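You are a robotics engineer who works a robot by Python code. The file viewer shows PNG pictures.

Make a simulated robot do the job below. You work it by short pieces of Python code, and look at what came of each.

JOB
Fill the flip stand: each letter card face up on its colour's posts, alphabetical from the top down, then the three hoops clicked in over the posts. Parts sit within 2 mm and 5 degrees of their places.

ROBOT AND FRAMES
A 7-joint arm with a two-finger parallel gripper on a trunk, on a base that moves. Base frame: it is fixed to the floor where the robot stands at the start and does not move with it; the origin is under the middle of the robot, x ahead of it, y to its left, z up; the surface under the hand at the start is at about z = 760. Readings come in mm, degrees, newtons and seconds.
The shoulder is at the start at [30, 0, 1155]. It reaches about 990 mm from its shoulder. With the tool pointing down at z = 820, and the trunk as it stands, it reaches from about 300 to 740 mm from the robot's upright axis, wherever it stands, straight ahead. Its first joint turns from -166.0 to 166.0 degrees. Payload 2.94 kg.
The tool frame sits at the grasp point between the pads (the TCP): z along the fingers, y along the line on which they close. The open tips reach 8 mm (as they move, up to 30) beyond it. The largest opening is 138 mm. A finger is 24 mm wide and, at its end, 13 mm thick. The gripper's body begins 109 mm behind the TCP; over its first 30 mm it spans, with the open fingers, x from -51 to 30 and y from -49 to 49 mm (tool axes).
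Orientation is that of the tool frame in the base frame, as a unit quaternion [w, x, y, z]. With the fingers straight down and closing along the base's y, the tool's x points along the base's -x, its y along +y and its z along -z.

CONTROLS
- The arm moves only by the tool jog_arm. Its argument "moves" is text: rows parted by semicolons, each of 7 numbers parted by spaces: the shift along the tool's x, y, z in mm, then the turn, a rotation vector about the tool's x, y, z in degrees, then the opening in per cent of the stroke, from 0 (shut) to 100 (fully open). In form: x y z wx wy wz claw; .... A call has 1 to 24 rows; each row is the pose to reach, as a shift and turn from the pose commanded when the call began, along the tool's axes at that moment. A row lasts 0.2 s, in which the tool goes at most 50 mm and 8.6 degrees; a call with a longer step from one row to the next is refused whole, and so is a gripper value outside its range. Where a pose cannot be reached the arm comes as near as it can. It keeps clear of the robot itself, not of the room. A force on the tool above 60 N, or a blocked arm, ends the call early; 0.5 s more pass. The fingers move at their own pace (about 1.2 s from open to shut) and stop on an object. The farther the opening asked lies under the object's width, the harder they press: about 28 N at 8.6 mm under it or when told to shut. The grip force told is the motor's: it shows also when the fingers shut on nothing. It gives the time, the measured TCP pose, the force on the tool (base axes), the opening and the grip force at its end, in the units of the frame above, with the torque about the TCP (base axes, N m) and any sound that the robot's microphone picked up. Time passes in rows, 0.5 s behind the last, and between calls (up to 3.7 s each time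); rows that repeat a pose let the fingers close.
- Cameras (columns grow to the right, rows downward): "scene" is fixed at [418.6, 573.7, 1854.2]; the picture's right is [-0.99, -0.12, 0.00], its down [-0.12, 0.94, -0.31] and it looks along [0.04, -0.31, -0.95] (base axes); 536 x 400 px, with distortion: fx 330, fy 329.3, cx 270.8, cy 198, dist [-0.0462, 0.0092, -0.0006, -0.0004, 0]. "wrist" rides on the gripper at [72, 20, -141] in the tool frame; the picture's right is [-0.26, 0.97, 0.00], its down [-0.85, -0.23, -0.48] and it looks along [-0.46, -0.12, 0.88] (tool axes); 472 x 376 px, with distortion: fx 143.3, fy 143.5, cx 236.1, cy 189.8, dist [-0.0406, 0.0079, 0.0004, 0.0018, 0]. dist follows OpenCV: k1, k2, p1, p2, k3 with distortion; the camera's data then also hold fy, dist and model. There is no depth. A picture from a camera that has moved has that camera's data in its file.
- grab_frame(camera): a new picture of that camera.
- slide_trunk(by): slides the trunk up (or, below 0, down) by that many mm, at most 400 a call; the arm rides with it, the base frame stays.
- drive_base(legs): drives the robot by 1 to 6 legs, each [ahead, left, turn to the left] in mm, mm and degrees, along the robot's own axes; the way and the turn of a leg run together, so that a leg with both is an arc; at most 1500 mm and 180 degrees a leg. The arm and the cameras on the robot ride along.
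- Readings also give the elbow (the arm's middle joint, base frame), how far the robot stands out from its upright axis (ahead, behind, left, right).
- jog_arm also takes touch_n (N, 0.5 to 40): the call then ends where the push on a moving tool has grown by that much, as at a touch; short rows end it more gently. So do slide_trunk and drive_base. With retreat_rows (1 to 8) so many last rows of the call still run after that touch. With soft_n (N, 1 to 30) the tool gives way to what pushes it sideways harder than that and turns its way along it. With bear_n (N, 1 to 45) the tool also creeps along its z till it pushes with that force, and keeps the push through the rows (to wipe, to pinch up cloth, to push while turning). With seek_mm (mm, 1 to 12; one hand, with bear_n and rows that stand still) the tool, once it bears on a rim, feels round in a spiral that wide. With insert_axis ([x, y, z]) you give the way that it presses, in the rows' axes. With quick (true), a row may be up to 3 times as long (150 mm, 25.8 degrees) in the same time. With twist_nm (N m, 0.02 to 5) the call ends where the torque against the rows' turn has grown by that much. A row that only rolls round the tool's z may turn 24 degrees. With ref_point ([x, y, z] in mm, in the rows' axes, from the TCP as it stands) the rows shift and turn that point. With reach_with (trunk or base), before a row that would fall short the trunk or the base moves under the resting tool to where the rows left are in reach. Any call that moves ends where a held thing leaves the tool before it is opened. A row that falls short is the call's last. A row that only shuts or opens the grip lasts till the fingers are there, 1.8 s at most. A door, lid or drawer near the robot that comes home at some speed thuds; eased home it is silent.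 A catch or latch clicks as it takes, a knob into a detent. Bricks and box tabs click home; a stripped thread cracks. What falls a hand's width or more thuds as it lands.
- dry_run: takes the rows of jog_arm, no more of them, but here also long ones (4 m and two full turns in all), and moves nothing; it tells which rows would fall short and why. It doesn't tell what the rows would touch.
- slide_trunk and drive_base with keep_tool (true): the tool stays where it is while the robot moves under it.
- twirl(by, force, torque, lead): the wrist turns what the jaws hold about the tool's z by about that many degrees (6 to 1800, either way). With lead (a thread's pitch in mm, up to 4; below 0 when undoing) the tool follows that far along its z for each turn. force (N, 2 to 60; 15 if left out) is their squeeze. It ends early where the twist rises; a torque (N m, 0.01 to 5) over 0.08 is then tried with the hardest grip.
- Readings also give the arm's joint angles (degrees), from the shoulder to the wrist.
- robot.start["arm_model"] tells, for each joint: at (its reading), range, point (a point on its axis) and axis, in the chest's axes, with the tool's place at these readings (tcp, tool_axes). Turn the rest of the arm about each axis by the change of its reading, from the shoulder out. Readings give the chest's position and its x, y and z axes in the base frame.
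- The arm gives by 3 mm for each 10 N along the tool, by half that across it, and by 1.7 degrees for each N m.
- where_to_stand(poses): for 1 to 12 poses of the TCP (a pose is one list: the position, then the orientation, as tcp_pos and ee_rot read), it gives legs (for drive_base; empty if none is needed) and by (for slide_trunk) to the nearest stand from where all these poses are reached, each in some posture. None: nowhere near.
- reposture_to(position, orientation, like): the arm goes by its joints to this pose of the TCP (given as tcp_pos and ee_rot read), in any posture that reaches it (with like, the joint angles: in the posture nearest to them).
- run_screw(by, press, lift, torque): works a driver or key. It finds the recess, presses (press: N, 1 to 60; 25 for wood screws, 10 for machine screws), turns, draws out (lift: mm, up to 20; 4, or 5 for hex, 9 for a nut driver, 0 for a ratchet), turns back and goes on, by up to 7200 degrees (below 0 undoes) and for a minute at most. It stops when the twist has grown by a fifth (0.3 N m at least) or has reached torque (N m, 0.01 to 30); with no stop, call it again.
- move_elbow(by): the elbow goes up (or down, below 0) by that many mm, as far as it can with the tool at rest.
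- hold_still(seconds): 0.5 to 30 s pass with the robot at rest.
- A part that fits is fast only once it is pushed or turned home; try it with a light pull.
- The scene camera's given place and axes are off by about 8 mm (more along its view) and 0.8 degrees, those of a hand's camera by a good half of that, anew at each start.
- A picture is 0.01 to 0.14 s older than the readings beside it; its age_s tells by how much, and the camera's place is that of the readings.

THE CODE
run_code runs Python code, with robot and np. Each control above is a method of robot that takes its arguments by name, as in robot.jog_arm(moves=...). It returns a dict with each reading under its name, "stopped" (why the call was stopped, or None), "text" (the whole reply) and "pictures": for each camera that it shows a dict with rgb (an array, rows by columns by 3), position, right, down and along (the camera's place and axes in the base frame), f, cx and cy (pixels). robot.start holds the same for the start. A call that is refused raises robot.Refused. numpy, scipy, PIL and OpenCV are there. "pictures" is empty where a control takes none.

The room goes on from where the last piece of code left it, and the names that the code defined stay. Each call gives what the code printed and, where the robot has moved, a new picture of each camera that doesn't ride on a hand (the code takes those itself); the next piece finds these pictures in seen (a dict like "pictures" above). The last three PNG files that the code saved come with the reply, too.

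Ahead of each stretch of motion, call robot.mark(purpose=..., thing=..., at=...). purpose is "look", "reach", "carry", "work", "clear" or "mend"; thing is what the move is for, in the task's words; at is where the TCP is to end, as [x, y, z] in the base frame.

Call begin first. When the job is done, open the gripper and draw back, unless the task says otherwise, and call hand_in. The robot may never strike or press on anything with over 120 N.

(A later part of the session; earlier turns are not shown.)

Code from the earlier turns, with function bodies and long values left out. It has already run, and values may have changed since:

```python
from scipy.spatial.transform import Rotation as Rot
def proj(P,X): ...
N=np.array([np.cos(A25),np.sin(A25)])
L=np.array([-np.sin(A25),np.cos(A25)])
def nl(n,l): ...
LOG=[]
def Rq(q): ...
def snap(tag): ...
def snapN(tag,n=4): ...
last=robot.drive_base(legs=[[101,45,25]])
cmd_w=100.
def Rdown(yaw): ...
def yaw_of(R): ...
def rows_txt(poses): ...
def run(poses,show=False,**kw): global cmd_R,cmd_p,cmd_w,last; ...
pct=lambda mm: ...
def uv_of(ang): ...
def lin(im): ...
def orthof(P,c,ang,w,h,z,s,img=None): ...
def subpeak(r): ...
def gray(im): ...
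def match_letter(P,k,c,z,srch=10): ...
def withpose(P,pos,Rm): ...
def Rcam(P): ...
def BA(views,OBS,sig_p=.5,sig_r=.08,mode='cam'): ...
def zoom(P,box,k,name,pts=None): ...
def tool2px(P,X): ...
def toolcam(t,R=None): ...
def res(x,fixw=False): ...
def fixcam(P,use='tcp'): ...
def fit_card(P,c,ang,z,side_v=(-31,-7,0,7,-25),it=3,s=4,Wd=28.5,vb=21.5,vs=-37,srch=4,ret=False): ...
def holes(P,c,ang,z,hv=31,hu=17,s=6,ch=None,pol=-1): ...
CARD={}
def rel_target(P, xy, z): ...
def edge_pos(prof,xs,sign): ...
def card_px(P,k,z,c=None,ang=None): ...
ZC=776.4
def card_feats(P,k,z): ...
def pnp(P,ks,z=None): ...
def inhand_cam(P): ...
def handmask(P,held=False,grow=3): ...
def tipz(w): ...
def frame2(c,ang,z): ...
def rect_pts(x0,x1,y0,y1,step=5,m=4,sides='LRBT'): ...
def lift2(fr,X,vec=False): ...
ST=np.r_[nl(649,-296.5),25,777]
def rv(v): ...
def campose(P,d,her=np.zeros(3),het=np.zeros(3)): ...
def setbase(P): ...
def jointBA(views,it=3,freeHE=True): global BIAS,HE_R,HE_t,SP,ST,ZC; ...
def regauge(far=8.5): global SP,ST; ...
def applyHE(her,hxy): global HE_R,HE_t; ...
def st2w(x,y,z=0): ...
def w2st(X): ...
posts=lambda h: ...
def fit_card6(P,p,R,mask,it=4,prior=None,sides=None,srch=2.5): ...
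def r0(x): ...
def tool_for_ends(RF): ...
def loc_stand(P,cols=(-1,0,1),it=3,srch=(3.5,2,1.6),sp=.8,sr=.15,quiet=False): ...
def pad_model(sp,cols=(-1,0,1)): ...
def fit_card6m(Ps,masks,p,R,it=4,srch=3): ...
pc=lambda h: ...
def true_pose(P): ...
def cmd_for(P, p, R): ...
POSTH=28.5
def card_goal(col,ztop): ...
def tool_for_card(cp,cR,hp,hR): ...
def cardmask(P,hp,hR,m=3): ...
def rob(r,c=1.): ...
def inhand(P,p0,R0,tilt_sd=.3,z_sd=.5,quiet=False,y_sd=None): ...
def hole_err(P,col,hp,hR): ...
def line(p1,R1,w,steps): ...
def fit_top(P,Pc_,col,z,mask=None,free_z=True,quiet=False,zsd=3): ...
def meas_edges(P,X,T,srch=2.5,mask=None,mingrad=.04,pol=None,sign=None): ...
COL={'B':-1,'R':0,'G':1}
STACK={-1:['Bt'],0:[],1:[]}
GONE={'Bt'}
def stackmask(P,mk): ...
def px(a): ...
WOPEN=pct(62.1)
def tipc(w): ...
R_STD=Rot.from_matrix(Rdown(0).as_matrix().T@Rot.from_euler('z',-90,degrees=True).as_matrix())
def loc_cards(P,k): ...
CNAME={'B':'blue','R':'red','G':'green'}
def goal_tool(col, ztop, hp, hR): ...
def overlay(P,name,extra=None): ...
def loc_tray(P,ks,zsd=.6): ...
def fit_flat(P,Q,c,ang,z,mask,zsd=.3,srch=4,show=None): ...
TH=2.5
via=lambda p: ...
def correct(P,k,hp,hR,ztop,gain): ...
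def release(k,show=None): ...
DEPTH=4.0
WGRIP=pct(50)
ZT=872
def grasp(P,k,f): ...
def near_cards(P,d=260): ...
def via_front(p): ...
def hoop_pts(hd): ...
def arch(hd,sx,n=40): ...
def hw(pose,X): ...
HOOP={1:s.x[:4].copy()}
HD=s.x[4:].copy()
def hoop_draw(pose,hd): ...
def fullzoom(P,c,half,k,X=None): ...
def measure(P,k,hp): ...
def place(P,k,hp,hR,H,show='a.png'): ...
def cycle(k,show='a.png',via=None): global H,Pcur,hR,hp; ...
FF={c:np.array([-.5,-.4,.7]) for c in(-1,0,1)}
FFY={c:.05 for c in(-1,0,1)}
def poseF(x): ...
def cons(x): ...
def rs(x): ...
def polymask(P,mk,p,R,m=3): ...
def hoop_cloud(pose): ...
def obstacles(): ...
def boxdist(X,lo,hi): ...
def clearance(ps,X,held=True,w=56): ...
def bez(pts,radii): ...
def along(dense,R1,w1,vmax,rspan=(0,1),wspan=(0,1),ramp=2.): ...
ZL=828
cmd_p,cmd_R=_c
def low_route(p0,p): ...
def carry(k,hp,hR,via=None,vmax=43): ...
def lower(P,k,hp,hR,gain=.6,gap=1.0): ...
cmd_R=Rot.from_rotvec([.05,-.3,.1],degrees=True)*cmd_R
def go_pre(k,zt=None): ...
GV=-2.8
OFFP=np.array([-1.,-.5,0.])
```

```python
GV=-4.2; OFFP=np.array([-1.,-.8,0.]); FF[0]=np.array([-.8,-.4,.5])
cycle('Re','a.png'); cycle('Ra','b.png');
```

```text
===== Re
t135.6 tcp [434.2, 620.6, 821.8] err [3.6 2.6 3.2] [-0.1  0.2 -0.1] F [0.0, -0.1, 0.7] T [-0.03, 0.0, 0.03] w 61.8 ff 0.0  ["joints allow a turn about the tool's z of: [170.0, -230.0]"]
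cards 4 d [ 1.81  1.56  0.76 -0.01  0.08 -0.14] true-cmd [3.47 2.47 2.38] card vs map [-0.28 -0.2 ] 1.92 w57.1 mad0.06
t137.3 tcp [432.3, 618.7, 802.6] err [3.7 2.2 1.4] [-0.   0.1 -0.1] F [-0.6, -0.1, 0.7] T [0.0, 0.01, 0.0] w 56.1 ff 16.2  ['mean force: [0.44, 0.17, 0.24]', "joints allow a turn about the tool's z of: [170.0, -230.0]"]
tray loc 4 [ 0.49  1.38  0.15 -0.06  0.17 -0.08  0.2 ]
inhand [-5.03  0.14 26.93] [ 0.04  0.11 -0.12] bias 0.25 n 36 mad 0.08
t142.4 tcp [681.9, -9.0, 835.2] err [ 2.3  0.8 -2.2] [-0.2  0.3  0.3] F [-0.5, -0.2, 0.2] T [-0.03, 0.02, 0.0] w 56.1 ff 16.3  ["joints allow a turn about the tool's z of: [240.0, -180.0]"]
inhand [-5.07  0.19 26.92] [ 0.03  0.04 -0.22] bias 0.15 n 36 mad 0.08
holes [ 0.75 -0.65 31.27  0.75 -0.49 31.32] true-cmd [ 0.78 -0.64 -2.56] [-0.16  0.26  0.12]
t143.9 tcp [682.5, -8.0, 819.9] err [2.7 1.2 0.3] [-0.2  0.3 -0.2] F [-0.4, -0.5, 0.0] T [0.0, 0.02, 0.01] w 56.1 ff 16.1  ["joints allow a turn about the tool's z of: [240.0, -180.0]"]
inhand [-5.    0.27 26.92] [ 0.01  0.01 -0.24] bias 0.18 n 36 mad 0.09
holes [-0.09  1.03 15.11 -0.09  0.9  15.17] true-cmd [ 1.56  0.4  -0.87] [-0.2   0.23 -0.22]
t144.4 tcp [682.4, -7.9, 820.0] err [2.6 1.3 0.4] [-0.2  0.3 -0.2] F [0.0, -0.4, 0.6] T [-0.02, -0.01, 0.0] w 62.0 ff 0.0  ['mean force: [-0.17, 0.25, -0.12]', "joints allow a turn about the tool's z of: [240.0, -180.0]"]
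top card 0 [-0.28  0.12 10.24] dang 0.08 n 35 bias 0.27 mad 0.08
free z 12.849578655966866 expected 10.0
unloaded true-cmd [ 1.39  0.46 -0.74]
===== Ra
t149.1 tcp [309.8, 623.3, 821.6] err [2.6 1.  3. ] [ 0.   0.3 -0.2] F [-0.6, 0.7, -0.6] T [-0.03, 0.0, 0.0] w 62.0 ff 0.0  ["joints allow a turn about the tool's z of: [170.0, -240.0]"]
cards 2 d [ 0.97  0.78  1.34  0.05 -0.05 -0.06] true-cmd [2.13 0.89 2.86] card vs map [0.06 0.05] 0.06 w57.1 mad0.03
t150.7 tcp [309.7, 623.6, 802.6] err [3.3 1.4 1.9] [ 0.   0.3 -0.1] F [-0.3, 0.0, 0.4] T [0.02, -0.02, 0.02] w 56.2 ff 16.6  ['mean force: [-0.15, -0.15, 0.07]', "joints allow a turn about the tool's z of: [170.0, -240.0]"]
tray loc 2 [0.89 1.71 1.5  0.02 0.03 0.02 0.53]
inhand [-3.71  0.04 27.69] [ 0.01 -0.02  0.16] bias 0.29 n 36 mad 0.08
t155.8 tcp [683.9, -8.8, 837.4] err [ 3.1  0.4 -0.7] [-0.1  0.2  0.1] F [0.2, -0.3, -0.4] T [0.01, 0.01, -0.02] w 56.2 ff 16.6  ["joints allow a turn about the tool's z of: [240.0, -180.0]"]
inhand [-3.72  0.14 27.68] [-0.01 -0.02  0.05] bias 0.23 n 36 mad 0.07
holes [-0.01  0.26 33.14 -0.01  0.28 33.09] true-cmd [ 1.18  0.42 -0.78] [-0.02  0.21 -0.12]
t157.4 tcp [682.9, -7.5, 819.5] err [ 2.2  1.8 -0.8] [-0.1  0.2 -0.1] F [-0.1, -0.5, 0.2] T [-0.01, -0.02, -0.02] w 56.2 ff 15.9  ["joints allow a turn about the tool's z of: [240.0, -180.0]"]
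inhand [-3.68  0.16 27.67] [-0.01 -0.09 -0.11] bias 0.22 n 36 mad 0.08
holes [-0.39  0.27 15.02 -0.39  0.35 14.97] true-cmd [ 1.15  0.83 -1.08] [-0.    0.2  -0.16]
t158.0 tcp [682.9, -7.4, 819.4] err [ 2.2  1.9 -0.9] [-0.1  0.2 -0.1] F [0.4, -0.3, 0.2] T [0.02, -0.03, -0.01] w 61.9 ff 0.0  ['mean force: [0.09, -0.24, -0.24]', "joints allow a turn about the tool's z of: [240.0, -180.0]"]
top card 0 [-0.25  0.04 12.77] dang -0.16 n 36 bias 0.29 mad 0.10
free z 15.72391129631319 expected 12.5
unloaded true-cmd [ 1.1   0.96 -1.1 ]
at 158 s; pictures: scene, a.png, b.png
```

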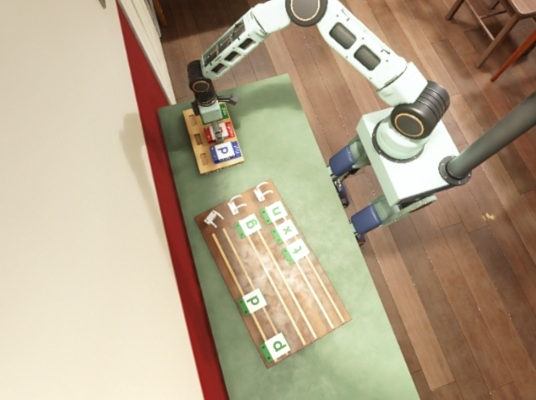

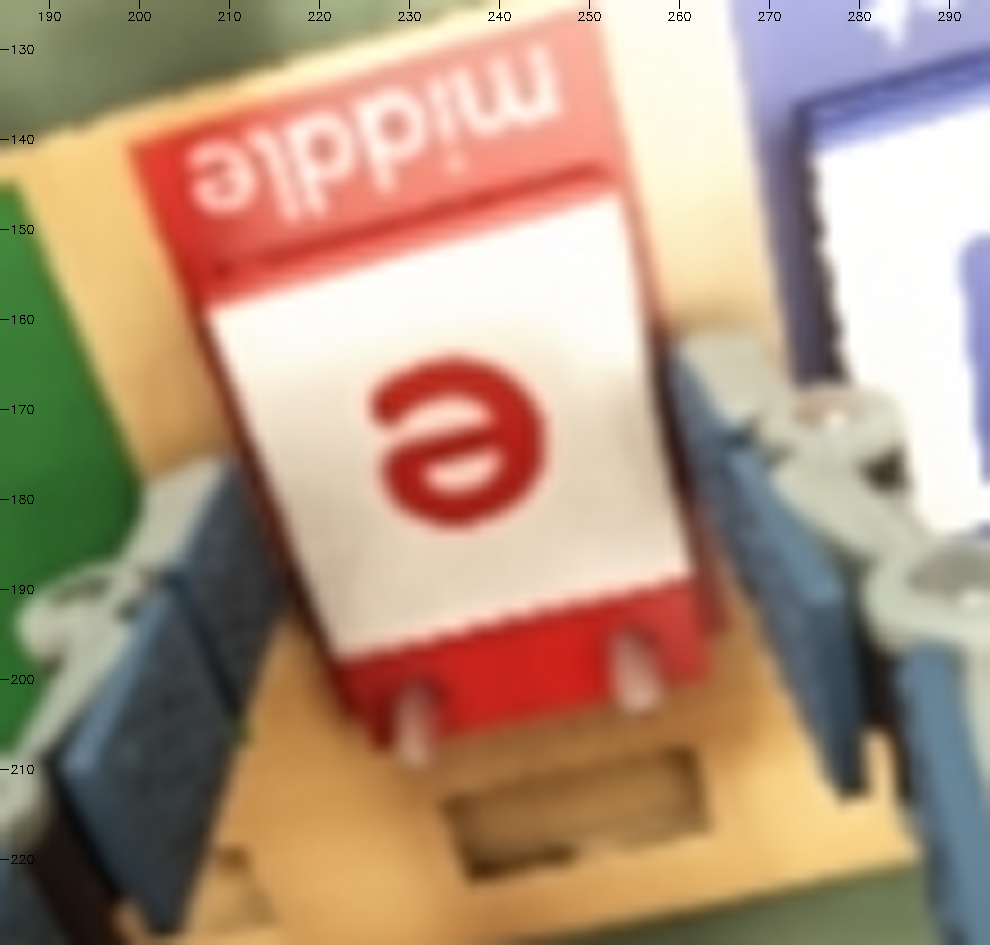

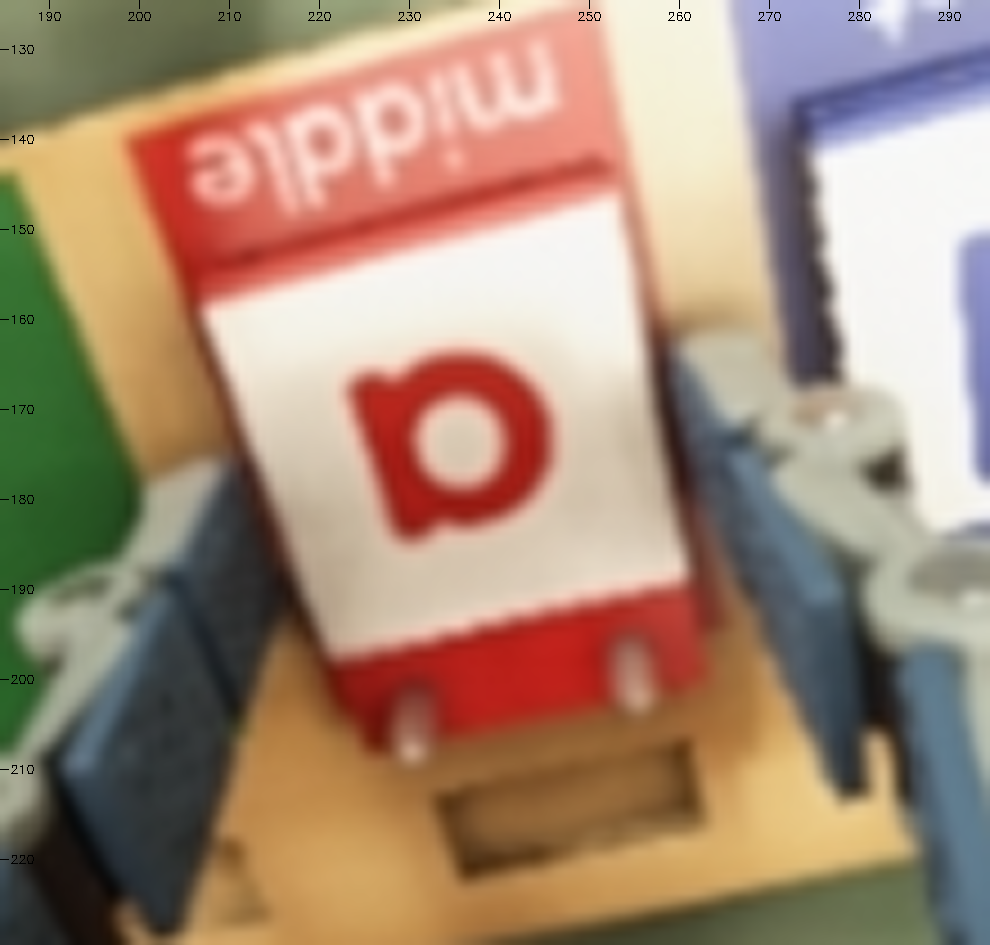

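```python
GV=-3.8; OFFP=np.array([-1.5,-.5,0.]); FF[1]=np.array([-.9,-.3,2.0])
cycle('Gx','a.png'); cycle('Gt','b.png');
```

```text
===== Gx
t161.4 tcp [398.2, 323.3, 817.8] err [ 1.1  0.5 -0.8] [ 0.1  0.3 -0.1] F [0.1, 0.3, -0.1] T [-0.01, 0.0, 0.05] w 61.9 ff 0.1  ["joints allow a turn about the tool's z of: [230.0, -240.0]"]
cards 4 d [ 0.27  0.63 -0.41  0.03 -0.02 -0.01] true-cmd [ 0.69  0.47 -0.79] card vs map [ 0.01 -0.16] 0.06 w56.9 mad0.07
t163.0 tcp [400.2, 324.8, 803.7] err [ 2.5  2.1 -0.6] [ 0.1  0.3 -0.1] F [0.3, -0.7, 1.0] T [0.02, -0.01, 0.01] w 56.0 ff 16.2  ['mean force: [0.19, -0.08, 0.26]', "joints allow a turn about the tool's z of: [230.0, -240.0]"]
tray loc 4 [ 1.21 -0.29 -0.38  0.06 -0.   -0.1   0.34]
inhand [-2.76  0.18 28.1 ] [ 0.1   0.2  -0.01] bias 0.08 n 36 mad 0.07
t166.9 tcp [717.7, -84.8, 840.4] err [ 0.6 -0.3  0.2] [-0.2  0.2 -0.2] F [0.1, 0.0, 0.1] T [0.01, 0.01, 0.04] w 56.0 ff 16.3  ["joints allow a turn about the tool's z of: [240.0, -160.0]"]
inhand [-2.85  0.17 28.1 ] [ 0.04  0.08 -0.01] bias 0.01 n 36 mad 0.05
holes [-0.92 -2.34 34.3  -0.92 -2.44 34.37] true-cmd [-1.72  0.26 -1.12] [-0.16  0.13 -0.22]
t167.7 tcp [720.0, -83.9, 837.6] err [ 1.3  0.6 -0.1] [-0.2  0.2 -0.3] F [0.2, 0.0, 0.3] T [0.04, 0.0, 0.01] w 56.0 ff 16.2  ["joints allow a turn about the tool's z of: [230.0, -160.0]"]
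inhand [-2.86  0.17 28.11] [0.06 0.1  0.02] bias 0.02 n 36 mad 0.06
holes [ 0.87  0.39 31.33  0.87  0.26 31.42] true-cmd [-0.13 -0.17 -1.56] [-0.2   0.22 -0.34]
t169.7 tcp [719.9, -83.8, 811.4] err [1.4 0.4 0.3] [-0.3  0.2  0. ] F [-1.2, 0.0, -0.2] T [-0.02, 0.01, 0.01] w 56.0 ff 16.6  ["joints allow a turn about the tool's z of: [230.0, -160.0]"]
inhand [-2.85  0.12 28.11] [0.08 0.17 0.02] bias 0.05 n 36 mad 0.07
holes [0.19 0.74 5.33 0.19 0.87 5.44] true-cmd [ 0.39  0.23 -0.89] [-0.21  0.23 -0.05]
t170.2 tcp [721.6, -82.9, 811.5] err [3.1 1.3 0.4] [-0.3  0.2  0. ] F [-0.2, 0.2, -0.4] T [-0.03, -0.01, 0.0] w 61.9 ff 0.1  ['mean force: [-0.49, -0.26, -0.28]', "joints allow a turn about the tool's z of: [230.0, -160.0]"]
top card 1 [0.22 0.55 2.51] dang -0.22 n 36 bias 0.05 mad 0.13
free z 2.6270880454858343 expected 2.5
unloaded true-cmd [ 1.63  0.82 -0.73]
===== Gt
t174.2 tcp [354.9, 382.3, 818.1] err [ 0.3 -1.2 -0.5] [-0.1  0.2 -0.2] F [-0.6, 0.4, -0.1] T [0.01, 0.01, 0.01] w 61.9 ff 0.0  ["joints allow a turn about the tool's z of: [220.0, -250.0]"]
cards 2 d [ 0.21 -0.1   0.47  0.09  0.04  0.05] true-cmd [ 0.22 -1.08  0.24] card vs map [-0.07  0.02] 0.09 w57.0 mad0.06
t175.8 tcp [356.9, 385.2, 802.9] err [ 1.4  0.5 -0.4] [-0.1  0.2 -0.2] F [-0.5, -0.3, 0.2] T [0.01, -0.01, 0.02] w 56.0 ff 16.6  ['mean force: [0.08, -0.18, 0.04]', "joints allow a turn about the tool's z of: [220.0, -250.0]"]
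tray loc 2 [ 1.51  0.87  0.11 -0.03 -0.04  0.03  0.66]
inhand [-2.3   0.2  27.77] [ 0.11  0.23 -0.01] bias 0.17 n 36 mad 0.07
t180.1 tcp [718.6, -83.4, 839.9] err [1.1 0.9 0.1] [-0.2 -0.  -0.1] F [0.2, 0.1, 0.8] T [-0.02, -0.02, 0.0] w 56.0 ff 16.1  ["joints allow a turn about the tool's z of: [230.0, -160.0]"]
inhand [-2.38  0.14 27.77] [0.08 0.15 0.01] bias 0.07 n 36 mad 0.06
holes [ 0.14 -0.75 34.43  0.14 -0.84 34.63] true-cmd [ 0.09  0.06 -0.97] [-0.27 -0.03 -0.19]
t182.0 tcp [719.0, -82.6, 813.8] err [0.8 1.6 0.8] [-0.2 -0.1 -0.2] F [0.4, -0.7, 0.8] T [-0.01, -0.03, -0.02] w 56.0 ff 16.5  ["joints allow a turn about the tool's z of: [230.0, -160.0]"]
inhand [-2.38  0.1  27.77] [0.08 0.18 0.01] bias 0.09 n 36 mad 0.06
holes [-0.22  0.38  8.85 -0.22  0.24  9.08] true-cmd [0.22 0.86 0.29] [-0.32 -0.06 -0.38]
t182.6 tcp [718.9, -82.4, 813.4] err [0.7 1.8 0.4] [ 0.1  0.  -0.3] F [-0.8, -0.4, 0.2] T [-0.01, -0.02, 0.02] w 61.9 ff 0.0  ['mean force: [0.34, 0.03, -0.1]', "joints allow a turn about the tool's z of: [230.0, -160.0]"]
top card 1 [-0.82  0.19  5.02] dang -0.72 n 36 bias 0.06 mad 0.13
free z 6.326106154788363 expected 5.0
unloaded true-cmd [ 0.03  1.07 -0.05]
at 183 s; pictures: scene, a.png, b.png
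```

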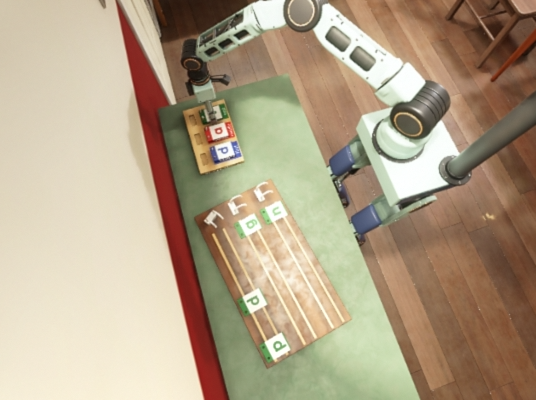

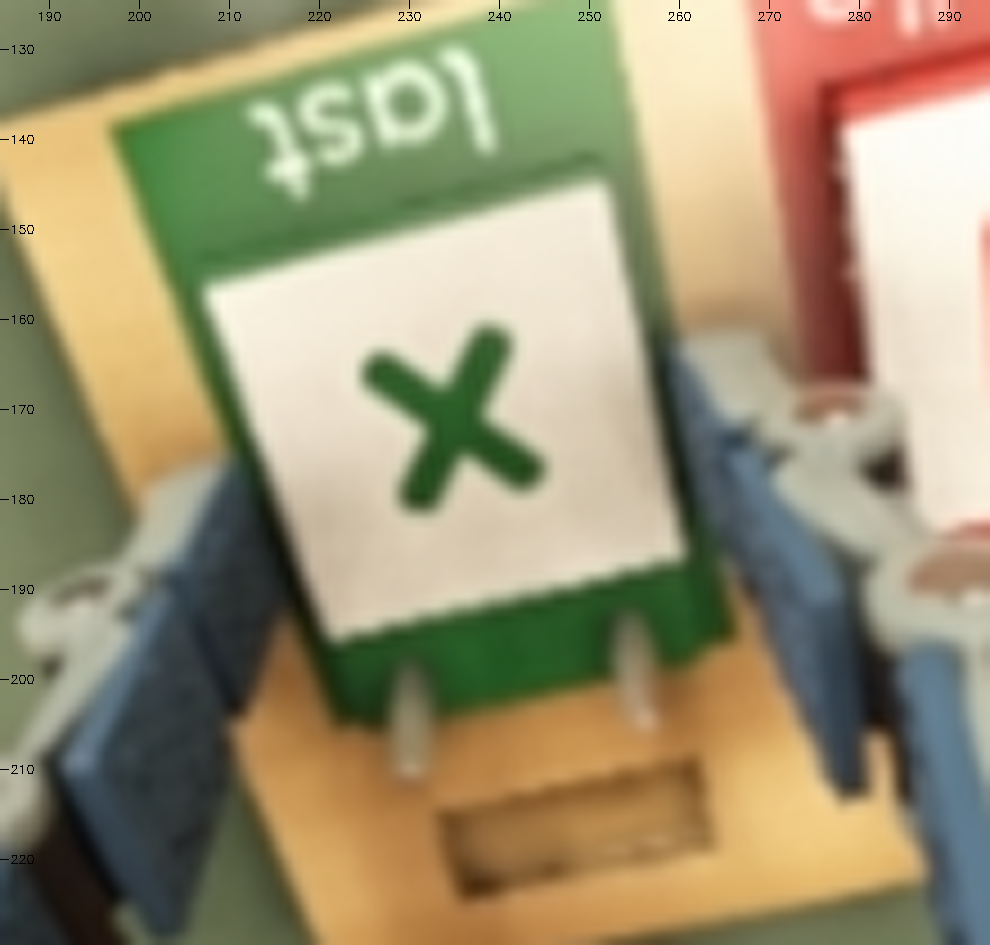

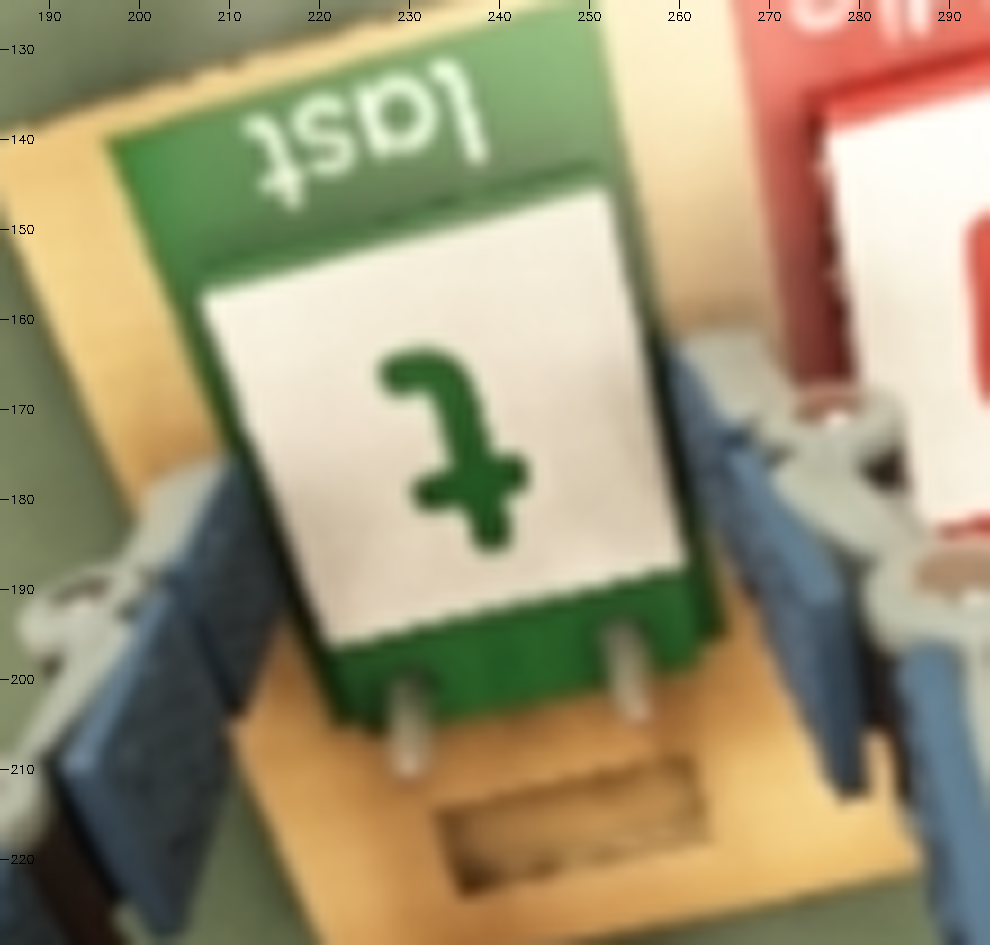

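```python
FF[1]=np.array([-.1,-.2,1.6]); OFFP=np.array([-2.5,-1.8,-1.])
f=CARD['Gp']; R=Rdown(f['ang'])
t=robot.dry_run(moves=rows_txt([(np.r_[cmd_p[:2],876],cmd_R,cmd_w),(np.r_[f['c'],870],R,cmd_w),(np.r_[f['c']+uv_of(35)[0]*3,800],R,cmd_w)]))['text']; print(t)
assert 'every row is in reach' in t
cycle('Gp','a.png');
```

```text
every row is in reach
===== Gp
t187.6 tcp [388.2, 678.4, 820.2] err [1.5 0.6 2.6] [0.1 0.  0.2] F [0.2, 0.0, 0.3] T [0.0, -0.02, 0.01] w 61.9 ff 0.1  ["joints allow a turn about the tool's z of: [150.0, -220.0]"]
cards 2 d [ 0.65  1.07  1.04  0.05 -0.04 -0.12] true-cmd [1.27 0.99 2.36] card vs map [-0.04  0.08] 0.07 w57.5 mad0.08
t189.1 tcp [388.7, 679.8, 801.8] err [1.1 1.4 0.6] [0.2 0.1 0.1] F [-0.4, -0.5, 0.0] T [-0.01, 0.0, 0.0] w 56.0 ff 16.0  ['mean force: [-0.19, 0.06, 0.06]', "joints allow a turn about the tool's z of: [150.0, -220.0]"]
inhand [-3.13 -0.04 27.96] [0.02 0.2  0.16] bias 0.33 n 36 mad 0.07
t194.3 tcp [719.3, -84.3, 838.3] err [ 1.8  0.  -1.3] [ 0.1  0.2 -0.1] F [0.5, 0.7, 0.3] T [0.02, 0.0, -0.02] w 56.0 ff 16.7  ["joints allow a turn about the tool's z of: [240.0, -160.0]"]
inhand [-3.28 -0.08 27.95] [0.01 0.14 0.18] bias 0.21 n 36 mad 0.08
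holes [ 0.49 -0.16 33.59  0.49 -0.17 33.57] true-cmd [ 0.08 -0.32 -1.48] [-0.02  0.16 -0.05]
t195.9 tcp [719.0, -82.0, 817.2] err [1.4 2.1 1.2] [ 0.  -0.1 -0.1] F [0.9, -2.5, 0.4] T [-0.05, -0.07, -0.08] w 56.0 ff 16.0  ["joints allow a turn about the tool's z of: [230.0, -160.0]"]
inhand [-3.28 -0.12 27.94] [0.02 0.14 0.19] bias 0.22 n 36 mad 0.06
holes [-0.15  1.01 11.97 -0.15  0.89 12.04] true-cmd [0.51 0.63 0.4 ] [-0.07 -0.09 -0.25]
t196.5 tcp [720.2, -81.2, 816.1] err [2.6 2.9 0.1] [ 0.   0.  -0.1] F [-0.1, -1.0, 0.9] T [-0.01, -0.01, -0.01] w 61.7 ff 0.1  ['mean force: [0.43, -1.04, 0.27]', "joints allow a turn about the tool's z of: [230.0, -160.0]"]
top card 1 [-0.84  0.38  7.59] dang -0.72 n 36 bias 0.12 mad 0.12
free z 8.526755368480849 expected 7.5
unloaded true-cmd [ 0.51  2.32 -1.18]
at 197 s; pictures: scene, a.png
```

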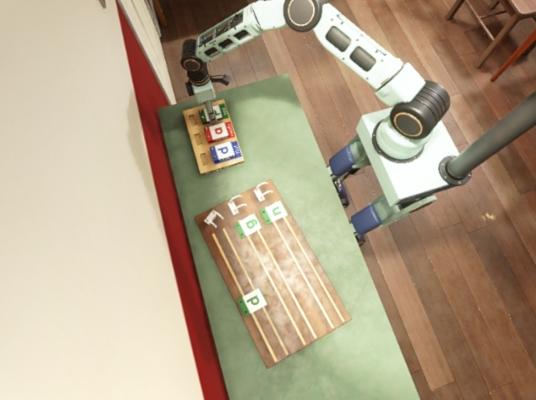

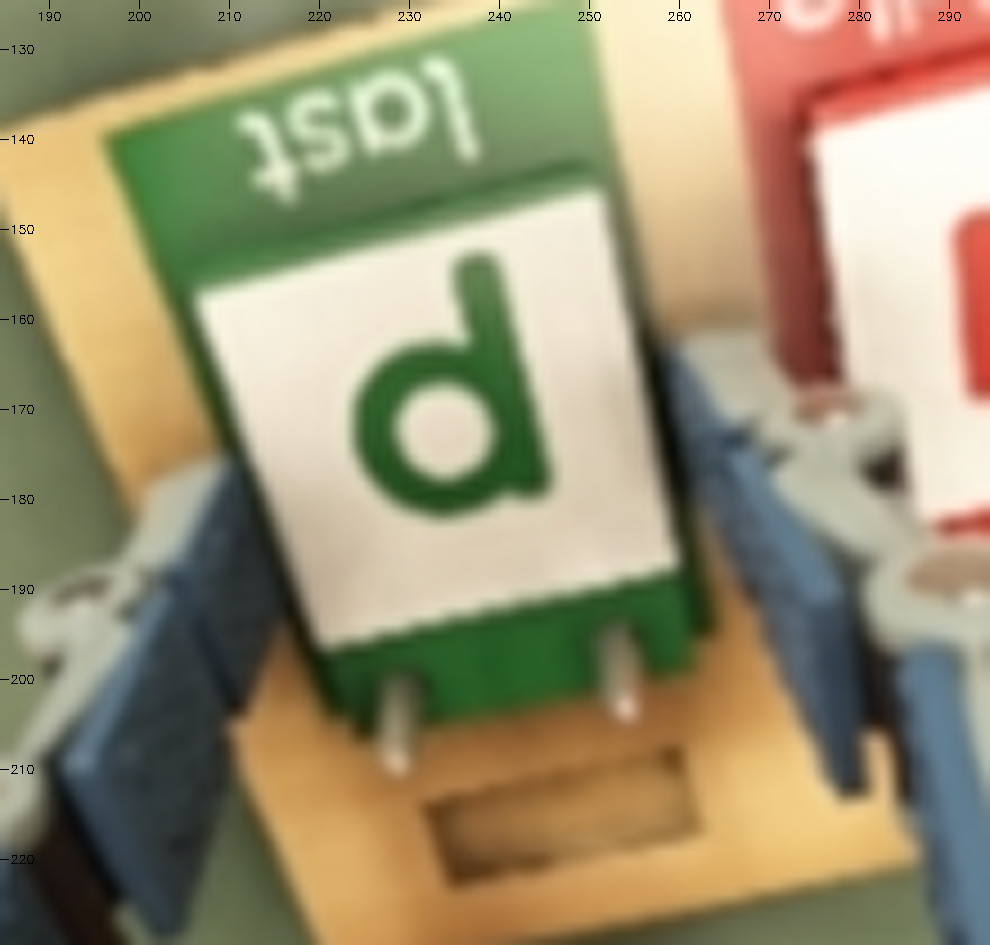

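```python
def go_pre(k,zt=None):
    zt=ZT if zt is None else zt
    f=CARD[k]; u,r=uv_of(f['ang']); g=np.r_[f['c']+u*GV,ZC+tipc(56)-DEPTH]
    robot.mark(purpose='reach',thing=CNAME[k[0]]+' card '+k[1],at=list(g))
    t=g+[0,0,15]+OFFP; R=Rdown(f['ang']); tight=k in('Gn','Gg')
    if tight:
        d=bez([cmd_p.copy(),np.r_[cmd_p[:2],zt+6],np.r_[t[:2],zt+8],np.r_[t[:2],zt-12]],[(28,40),(40,16)])
        ps=along(d,R,WOPEN,46,(.12,.85),(.15,.5)); z0=zt-12
        ps+=[(np.r_[t[:2],z0+(t[2]-z0)*a],R,WOPEN) for a in(.27,.62,.88,1)]
    else:
        d=bez([cmd_p.copy(),np.r_[cmd_p[:2],zt+4],np.r_[t[:2],zt-2],t+[0,0,5]],[(28,40),(45,34)])
        ps=along(d,R,WOPEN,46,(.12,.85),(.15,.5))
        if len(ps)>23: ps=along(d,R,WOPEN,49,(.12,.85),(.15,.5))
        ps+=[(t,R,WOPEN)]
    c=clearance(ps,obstacles(),False,62); print('clear %.1f'%c); assert c>3.5
    run(ps); assert not last['stopped']
    P=snapN('pre '+k,3); setbase(P); P['mask']=handmask(P); return P
OFFP=np.array([-1.2,.6,0.]); FF[1]=np.array([-.3,-.5,1.6])
Pcur=go_pre('Gn'); f=loc_cards(Pcur,'Gn')
Q=campose(Pcur,Pcur['d']); zoom(Pcur,(80,100,320,280),5,'a.png',proj(Q,np.r_[hoop_draw(HOOP[1],HD),hoop_draw(HOOP[2],HD)]));
```

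```text
clear 5.8
t200.2 tcp [438.1, 265.3, 820.0] err [-1.6  1.8  1.4] [ 0.2  0.1 -0.2] F [-0.9, 0.3, 0.2] T [-0.03, -0.03, 0.04] w 61.7 ff 0.0  ["joints allow a turn about the tool's z of: [240.0, -230.0]"]
cards 2 d [-0.25 -0.49  1.12  0.03 -0.03  0.03] true-cmd [-1.18 -0.    1.84] card vs map [ 0.22 -0.01] 0.03 w57.4 mad0.07
at 200 s; pictures: scene, a.png
```

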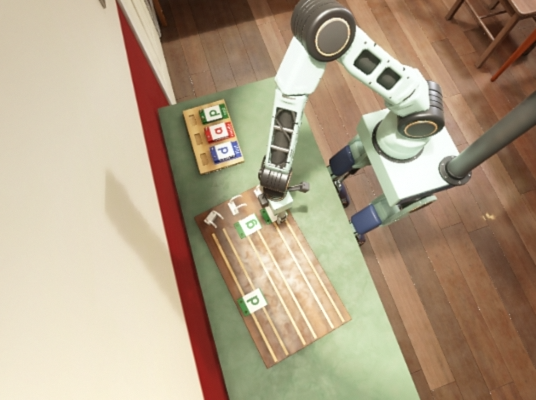

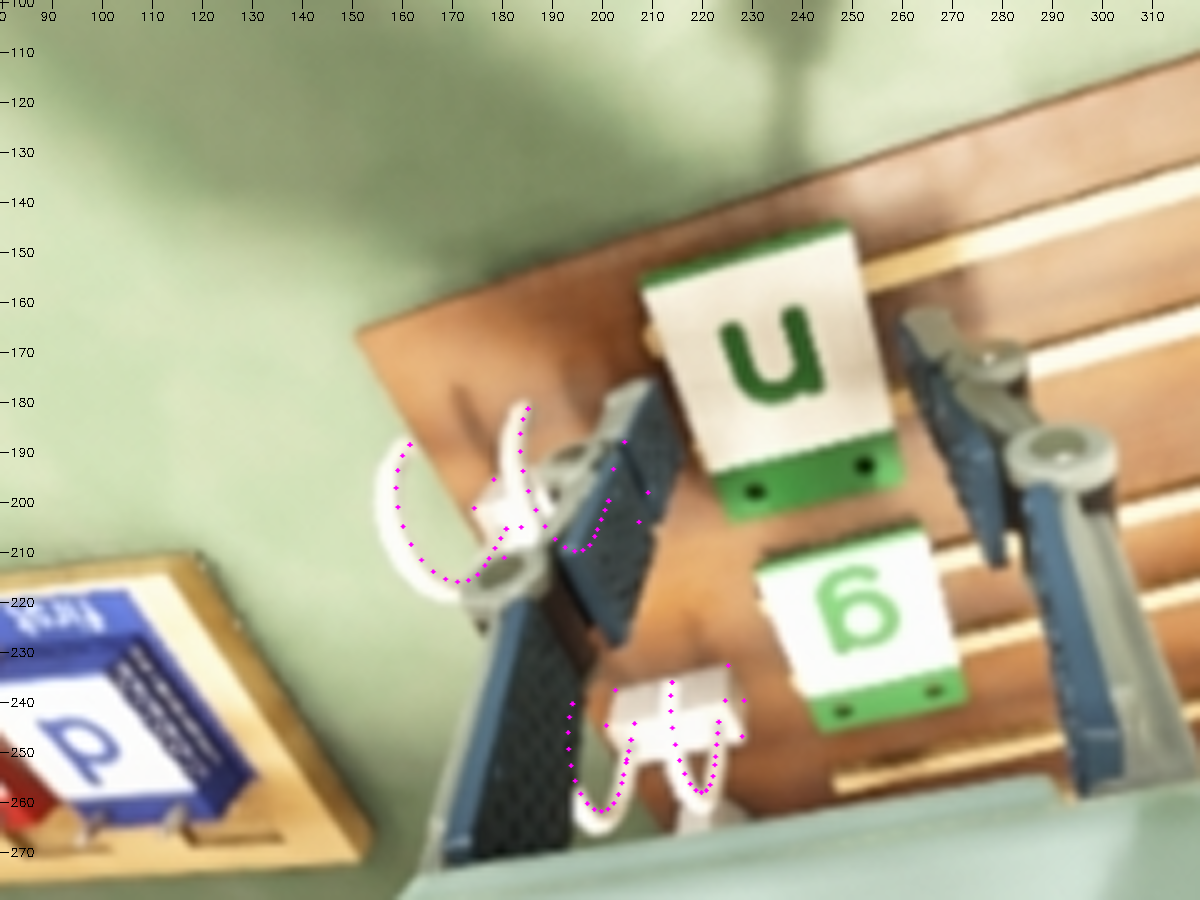

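```python
k='Gn'; hp,hR=grasp(Pcur,k,f)
Pcur=carry(k,hp,hR); hp,hR,H=measure(Pcur,k,hp); place(Pcur,k,hp,hR,H,'a.png');
```

```text
t201.9 tcp [443.7, 264.6, 801.0] err [ 2.1  1.5 -0.7] [0.1 0.  0. ] F [0.4, -0.1, -0.1] T [-0.02, 0.02, 0.01] w 56.0 ff 16.3  ['mean force: [0.05, -0.09, 0.02]', "joints allow a turn about the tool's z of: [240.0, -230.0]"]
inhand [-2.74  0.02 27.97] [ 0.11  0.19 -0.02] bias 0.32 n 36 mad 0.07
t206.0 tcp [720.2, -82.0, 838.4] err [ 2.6  2.5 -1.2] [-0.2  0.1  0.1] F [0.1, 0.1, -0.1] T [-0.01, -0.01, -0.01] w 56.0 ff 15.9  ["joints allow a turn about the tool's z of: [230.0, -160.0]"]
inhand [-2.82 -0.03 27.95] [ 0.05  0.11 -0.01] bias 0.26 n 36 mad 0.06
holes [-0.62  2.03 32.54 -0.62  2.15 32.7 ] true-cmd [ 1.87  1.96 -2.5 ] [-0.23 -0.03  0.17]
t207.4 tcp [719.8, -83.6, 820.5] err [3.1 1.9 1. ] [ 0.  -0.2  0. ] F [3.4, 1.6, 0.6] T [0.04, -0.17, 0.05] w 56.0 ff 16.5  ["joints allow a turn about the tool's z of: [230.0, -160.0]"]
inhand [-2.84  0.02 27.94] [ 0.04  0.1  -0.03] bias 0.26 n 36 mad 0.06
holes [ 0.24  0.51 16.02  0.24  0.43 16.16] true-cmd [1.49 1.55 0.88] [-0.1  -0.24 -0.06]
Traceback (most recent call last):
  File "code63", line 3, in <module>
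    Pcur=carry(k,hp,hR); hp,hR,H=measure(Pcur,k,hp); place(Pcur,k,hp,hR,H,'a.png');
                                                     ~~~~~^^^^^^^^^^^^^^^^^^^^^^^^
  File "code48", line 28, in place
    assert H[:,2].mean()<zexp+3 and np.abs(hp2-hp).max()<1.2 and np.abs(H[:,:2]).max()<1.6,'not down'
           ^^^^^^^^^^^^^^^^^^^^^^^^^^^^^^^^^^^^^^^^^^^^^^^^^^^^^^^^^^^^^^^^^^^^^^^^^^^^^^^
AssertionError: not down
at 207 s; pictures: scene
```

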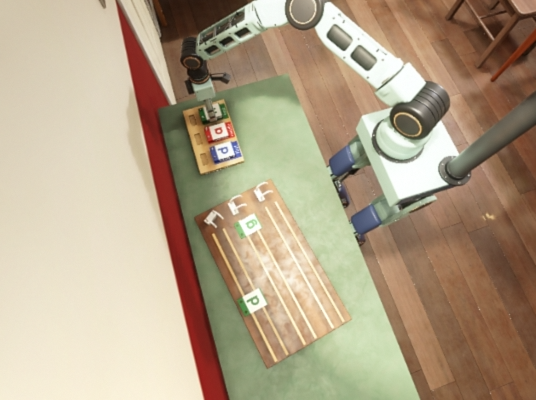

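```python
overlay(LOG[-1],'b.png')
p=cmd_p+np.r_[N*.6,-3.0]
run(line(p,cmd_R,cmd_w,[1.8,1.2]),touch_n=7)
D=snapN('down Gn',3); setbase(D); hp2,hR2,H=measure(D,'Gn',hp)
assert H[:,2].mean()<15
release('Gn','a.png');
```

```text
t208.2 tcp [719.9, -84.4, 817.2] err [2.6 0.9 0.7] [-0.1 -0.1  0. ] F [2.5, 2.2, 0.3] T [0.01, -0.04, 0.05] w 56.0 ff 16.8  ["joints allow a turn about the tool's z of: [230.0, -160.0]"]
inhand [-2.83  0.07 27.94] [0.05 0.12 0.  ] bias 0.27 n 36 mad 0.07
holes [ 0.56  0.54 11.76  0.55  0.4  11.95] true-cmd [ 1.1   1.08 -0.28] [-0.21 -0.18 -0.13]
t208.9 tcp [718.6, -84.7, 817.5] err [1.3 0.6 1. ] [-0.3  0.4  0. ] F [-0.3, -0.5, 0.0] T [-0.01, 0.01, 0.0] w 62.3 ff 0.1  ['mean force: [1.28, 0.47, 0.5]', "joints allow a turn about the tool's z of: [230.0, -160.0]"]
top card 1 [-0.08  0.48 10.09] dang -0.96 n 36 bias 0.12 mad 0.11
free z 11.004562304942624 expected 10.0
at 209 s; pictures: scene, b.png, a.png
```

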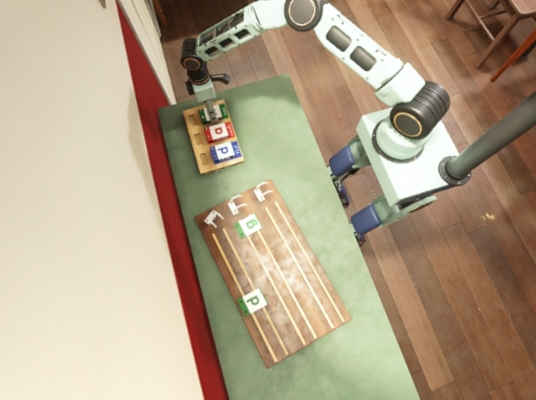

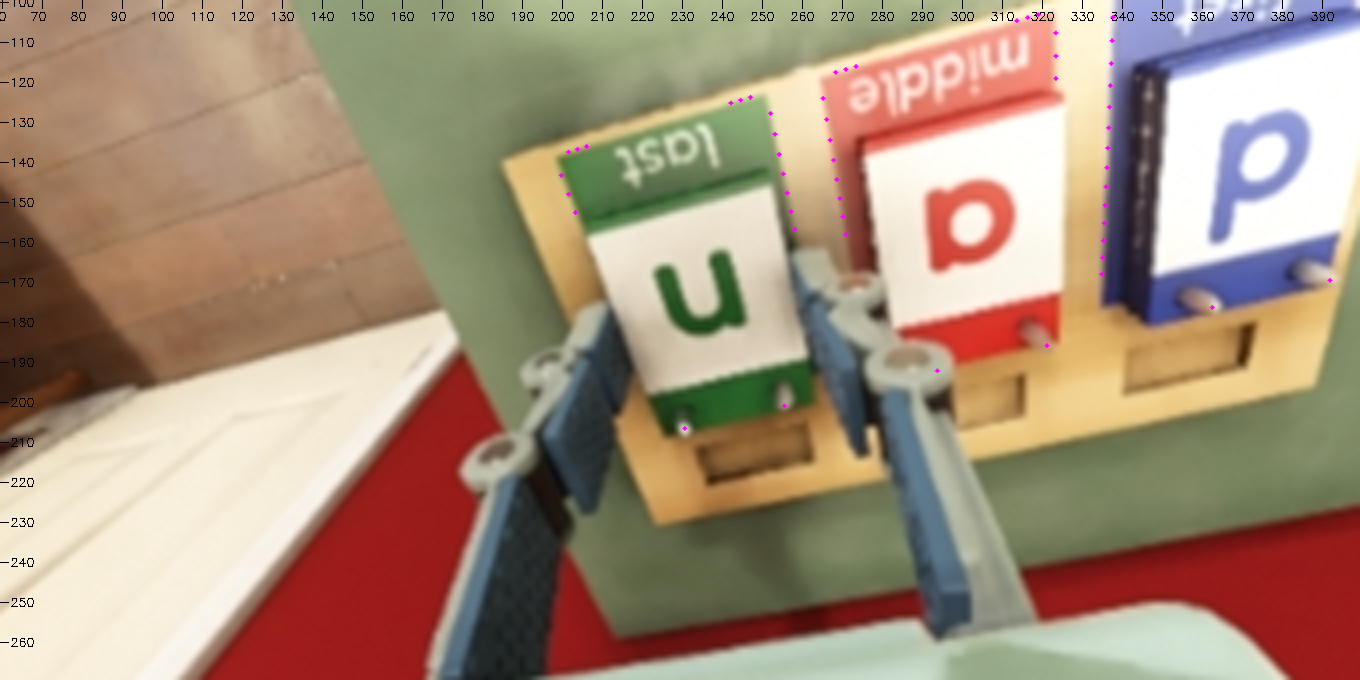

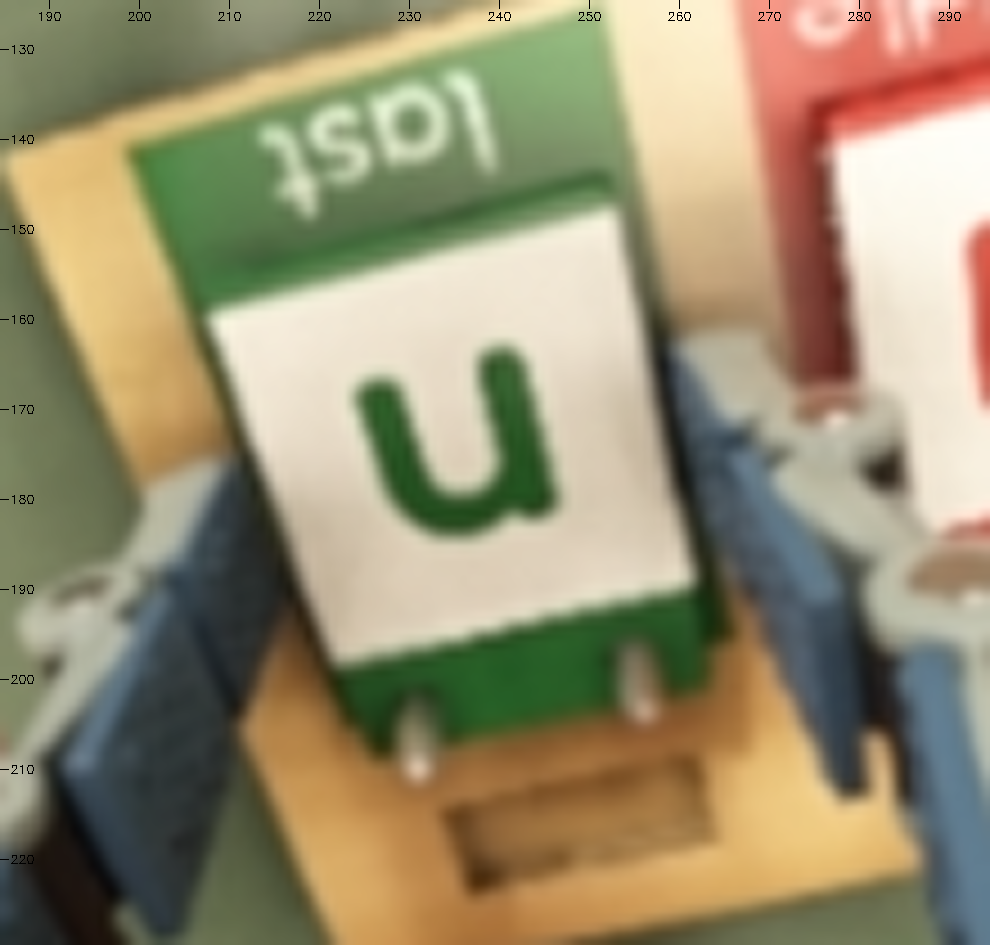

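```python
def grasp(P,k,f):
    u,r=uv_of(f['ang']); p,R=cmd_for(P,np.r_[f['c']+u*GV,ZC+tipc(56)-DEPTH],Rdown(f['ang']))
    assert np.linalg.norm(p[:2]-cmd_p[:2])<4.8,(p,cmd_p)
    p[:2]=cmd_p[:2]+.75*(p[:2]-cmd_p[:2]); R=Rdown(yaw_of(cmd_R)+.6*(yaw_of(R)-yaw_of(cmd_R)))
    ps=line(p,R,cmd_w,[4.5,7,3.5]); ps+=[ps[-1],(p,R,WGRIP)]
    run(ps)
    assert not last['stopped'] and 54.5<last['width']<57.5 and abs(last['wrist_force'][2])<9,'grasp'
    G=snapN('grip '+k,3); setbase(G); GONE.add(k)
    z=.7*(last['tcp_pos'][2]-ZC)+.3*28
    return inhand(G,[-2.5,0,z],R_STD,z_sd=.3)
FF[1]=np.array([-.8,-.8,2.0]); OFFP=np.array([-1.,.6,0.])
cycle('Gg','a.png')
OFFP=np.array([-1.8,-1.,-.5])
cycle('Gd','b.png');
```

```text
===== Gg
clear 6.0
t212.8 tcp [522.4, 322.5, 819.5] err [2.3 3.1 0.9] [-0.1  0.1 -0.4] F [-0.4, 0.9, 0.3] T [0.0, -0.01, 0.02] w 62.3 ff 0.2  ["joints allow a turn about the tool's z of: [220.0, -220.0]"]
cards 1 d [ 0.28 -0.22  0.61  0.02 -0.02  0.  ] true-cmd [1.28 0.92 1.09] card vs map [-0.15  0.21] 0.18 w57.2 mad0.09
t214.2 tcp [521.8, 318.7, 800.8] err [ 2.   0.3 -1.7] [-0.1 -0.  -0.1] F [-0.5, -0.5, 0.0] T [0.01, -0.01, 0.0] w 55.9 ff 14.5  ['mean force: [-0.1, 0.21, -0.14]', "joints allow a turn about the tool's z of: [230.0, -220.0]"]
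inhand [-4.46  0.07 26.07] [0.05 0.17 0.03] bias 0.16 n 36 mad 0.09
t218.9 tcp [716.4, -85.9, 837.8] err [ 0.8 -0.3 -0.3] [-0.1  0.1 -0. ] F [0.1, -0.9, -0.2] T [0.01, 0.01, 0.03] w 55.9 ff 16.3  ["joints allow a turn about the tool's z of: [240.0, -160.0]"]
inhand [-4.59  0.12 26.07] [-0.02  0.09  0.15] bias 0.05 n 36 mad 0.08
holes [ 0.68 -1.26 34.39  0.68 -1.36 34.43] true-cmd [-0.2  -0.33 -1.06] [-0.12  0.07 -0.1 ]
t220.5 tcp [718.1, -85.3, 820.0] err [ 1.7 -0.3 -0.6] [-0.1 -0.  -0.1] F [1.7, 0.7, -0.6] T [0.03, -0.02, 0.0] w 55.9 ff 16.3  ["joints allow a turn about the tool's z of: [230.0, -160.0]"]
inhand [-4.58  0.25 26.08] [0.01 0.1  0.13] bias 0.06 n 36 mad 0.08
holes [-0.28 -0.09 16.24 -0.28 -0.16 16.28] true-cmd [-0.28  0.26 -1.75] [-0.07 -0.01 -0.17]
t221.0 tcp [718.1, -85.4, 820.0] err [ 1.7 -0.4 -0.6] [-0.1 -0.  -0.1] F [-0.6, 0.5, -0.2] T [0.01, -0.02, -0.01] w 62.0 ff 0.1  ['mean force: [-0.14, -0.2, 0.15]', "joints allow a turn about the tool's z of: [230.0, -160.0]"]
top card 1 [-0.51  0.26 12.61] dang -0.07 n 36 bias 0.14 mad 0.10
free z 13.552174386060187 expected 12.5
unloaded true-cmd [-0.24  0.22 -2.19]
===== Gd
clear 17.1
t225.3 tcp [473.8, 556.8, 817.3] err [ 1.4  0.4 -0.8] [-0.3  0.  -0.4] F [0.2, 0.5, -0.5] T [-0.01, -0.03, 0.01] w 62.0 ff 0.0  ["joints allow a turn about the tool's z of: [180.0, -220.0]"]
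cards 1 d [ 0.43 -0.22  0.55  0.01 -0.01 -0.02] true-cmd [ 0.97 -0.44  0.17] card vs map [-0.1   0.26] 0.13 w57.1 mad0.05
t226.9 tcp [476.0, 557.5, 803.7] err [ 3.  -0.2  0.3] [-0.3  0.1 -0.3] F [0.0, 0.6, -0.2] T [0.0, 0.0, -0.03] w 56.2 ff 16.2  ['mean force: [-0.28, 0.31, 0.01]', "joints allow a turn about the tool's z of: [180.0, -220.0]"]
inhand [-3.17  0.2  28.1 ] [0.03 0.25 0.23] bias 0.18 n 36 mad 0.06
t232.1 tcp [718.3, -83.2, 839.3] err [ 1.5  2.  -0.9] [-0.1  0.3  0. ] F [0.0, -0.3, -0.2] T [-0.01, 0.0, 0.0] w 56.2 ff 16.6  ["joints allow a turn about the tool's z of: [230.0, -160.0]"]
inhand [-3.28  0.13 28.1 ] [-0.01  0.08  0.27] bias 0.07 n 36 mad 0.06
holes [ 0.21  0.56 34.13  0.21  0.52 34.14] true-cmd [ 1.34  0.96 -1.3 ] [-0.13  0.23 -0.08]
t233.6 tcp [719.1, -85.0, 823.4] err [2.5 0.3 0.1] [ 0.1  0.  -0.1] F [3.2, 1.6, 1.3] T [0.05, -0.07, 0.03] w 56.2 ff 16.9  ["joints allow a turn about the tool's z of: [230.0, -160.0]"]
inhand [-3.28  0.17 28.1 ] [-0.    0.04  0.3 ] bias 0.07 n 36 mad 0.06
holes [ 0.22 -0.13 18.06  0.22 -0.18 18.06] true-cmd [ 0.86  0.71 -0.69] [-0.    0.01 -0.11]
t234.2 tcp [717.8, -84.6, 822.8] err [ 1.2  0.7 -0.5] [ 0.1  0.1 -0.1] F [0.0, 0.8, 0.6] T [0.02, -0.01, -0.05] w 62.2 ff 0.0  ['mean force: [0.52, 0.38, 0.47]', "joints allow a turn about the tool's z of: [230.0, -160.0]"]
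top card 1 [ 0.09  0.44 15.12] dang -0.21 n 36 bias 0.15 mad 0.08
free z 16.198190665002926 expected 15.0
unloaded true-cmd [ 0.3   0.14 -1.63]
at 234 s; pictures: scene, a.png, b.png
```

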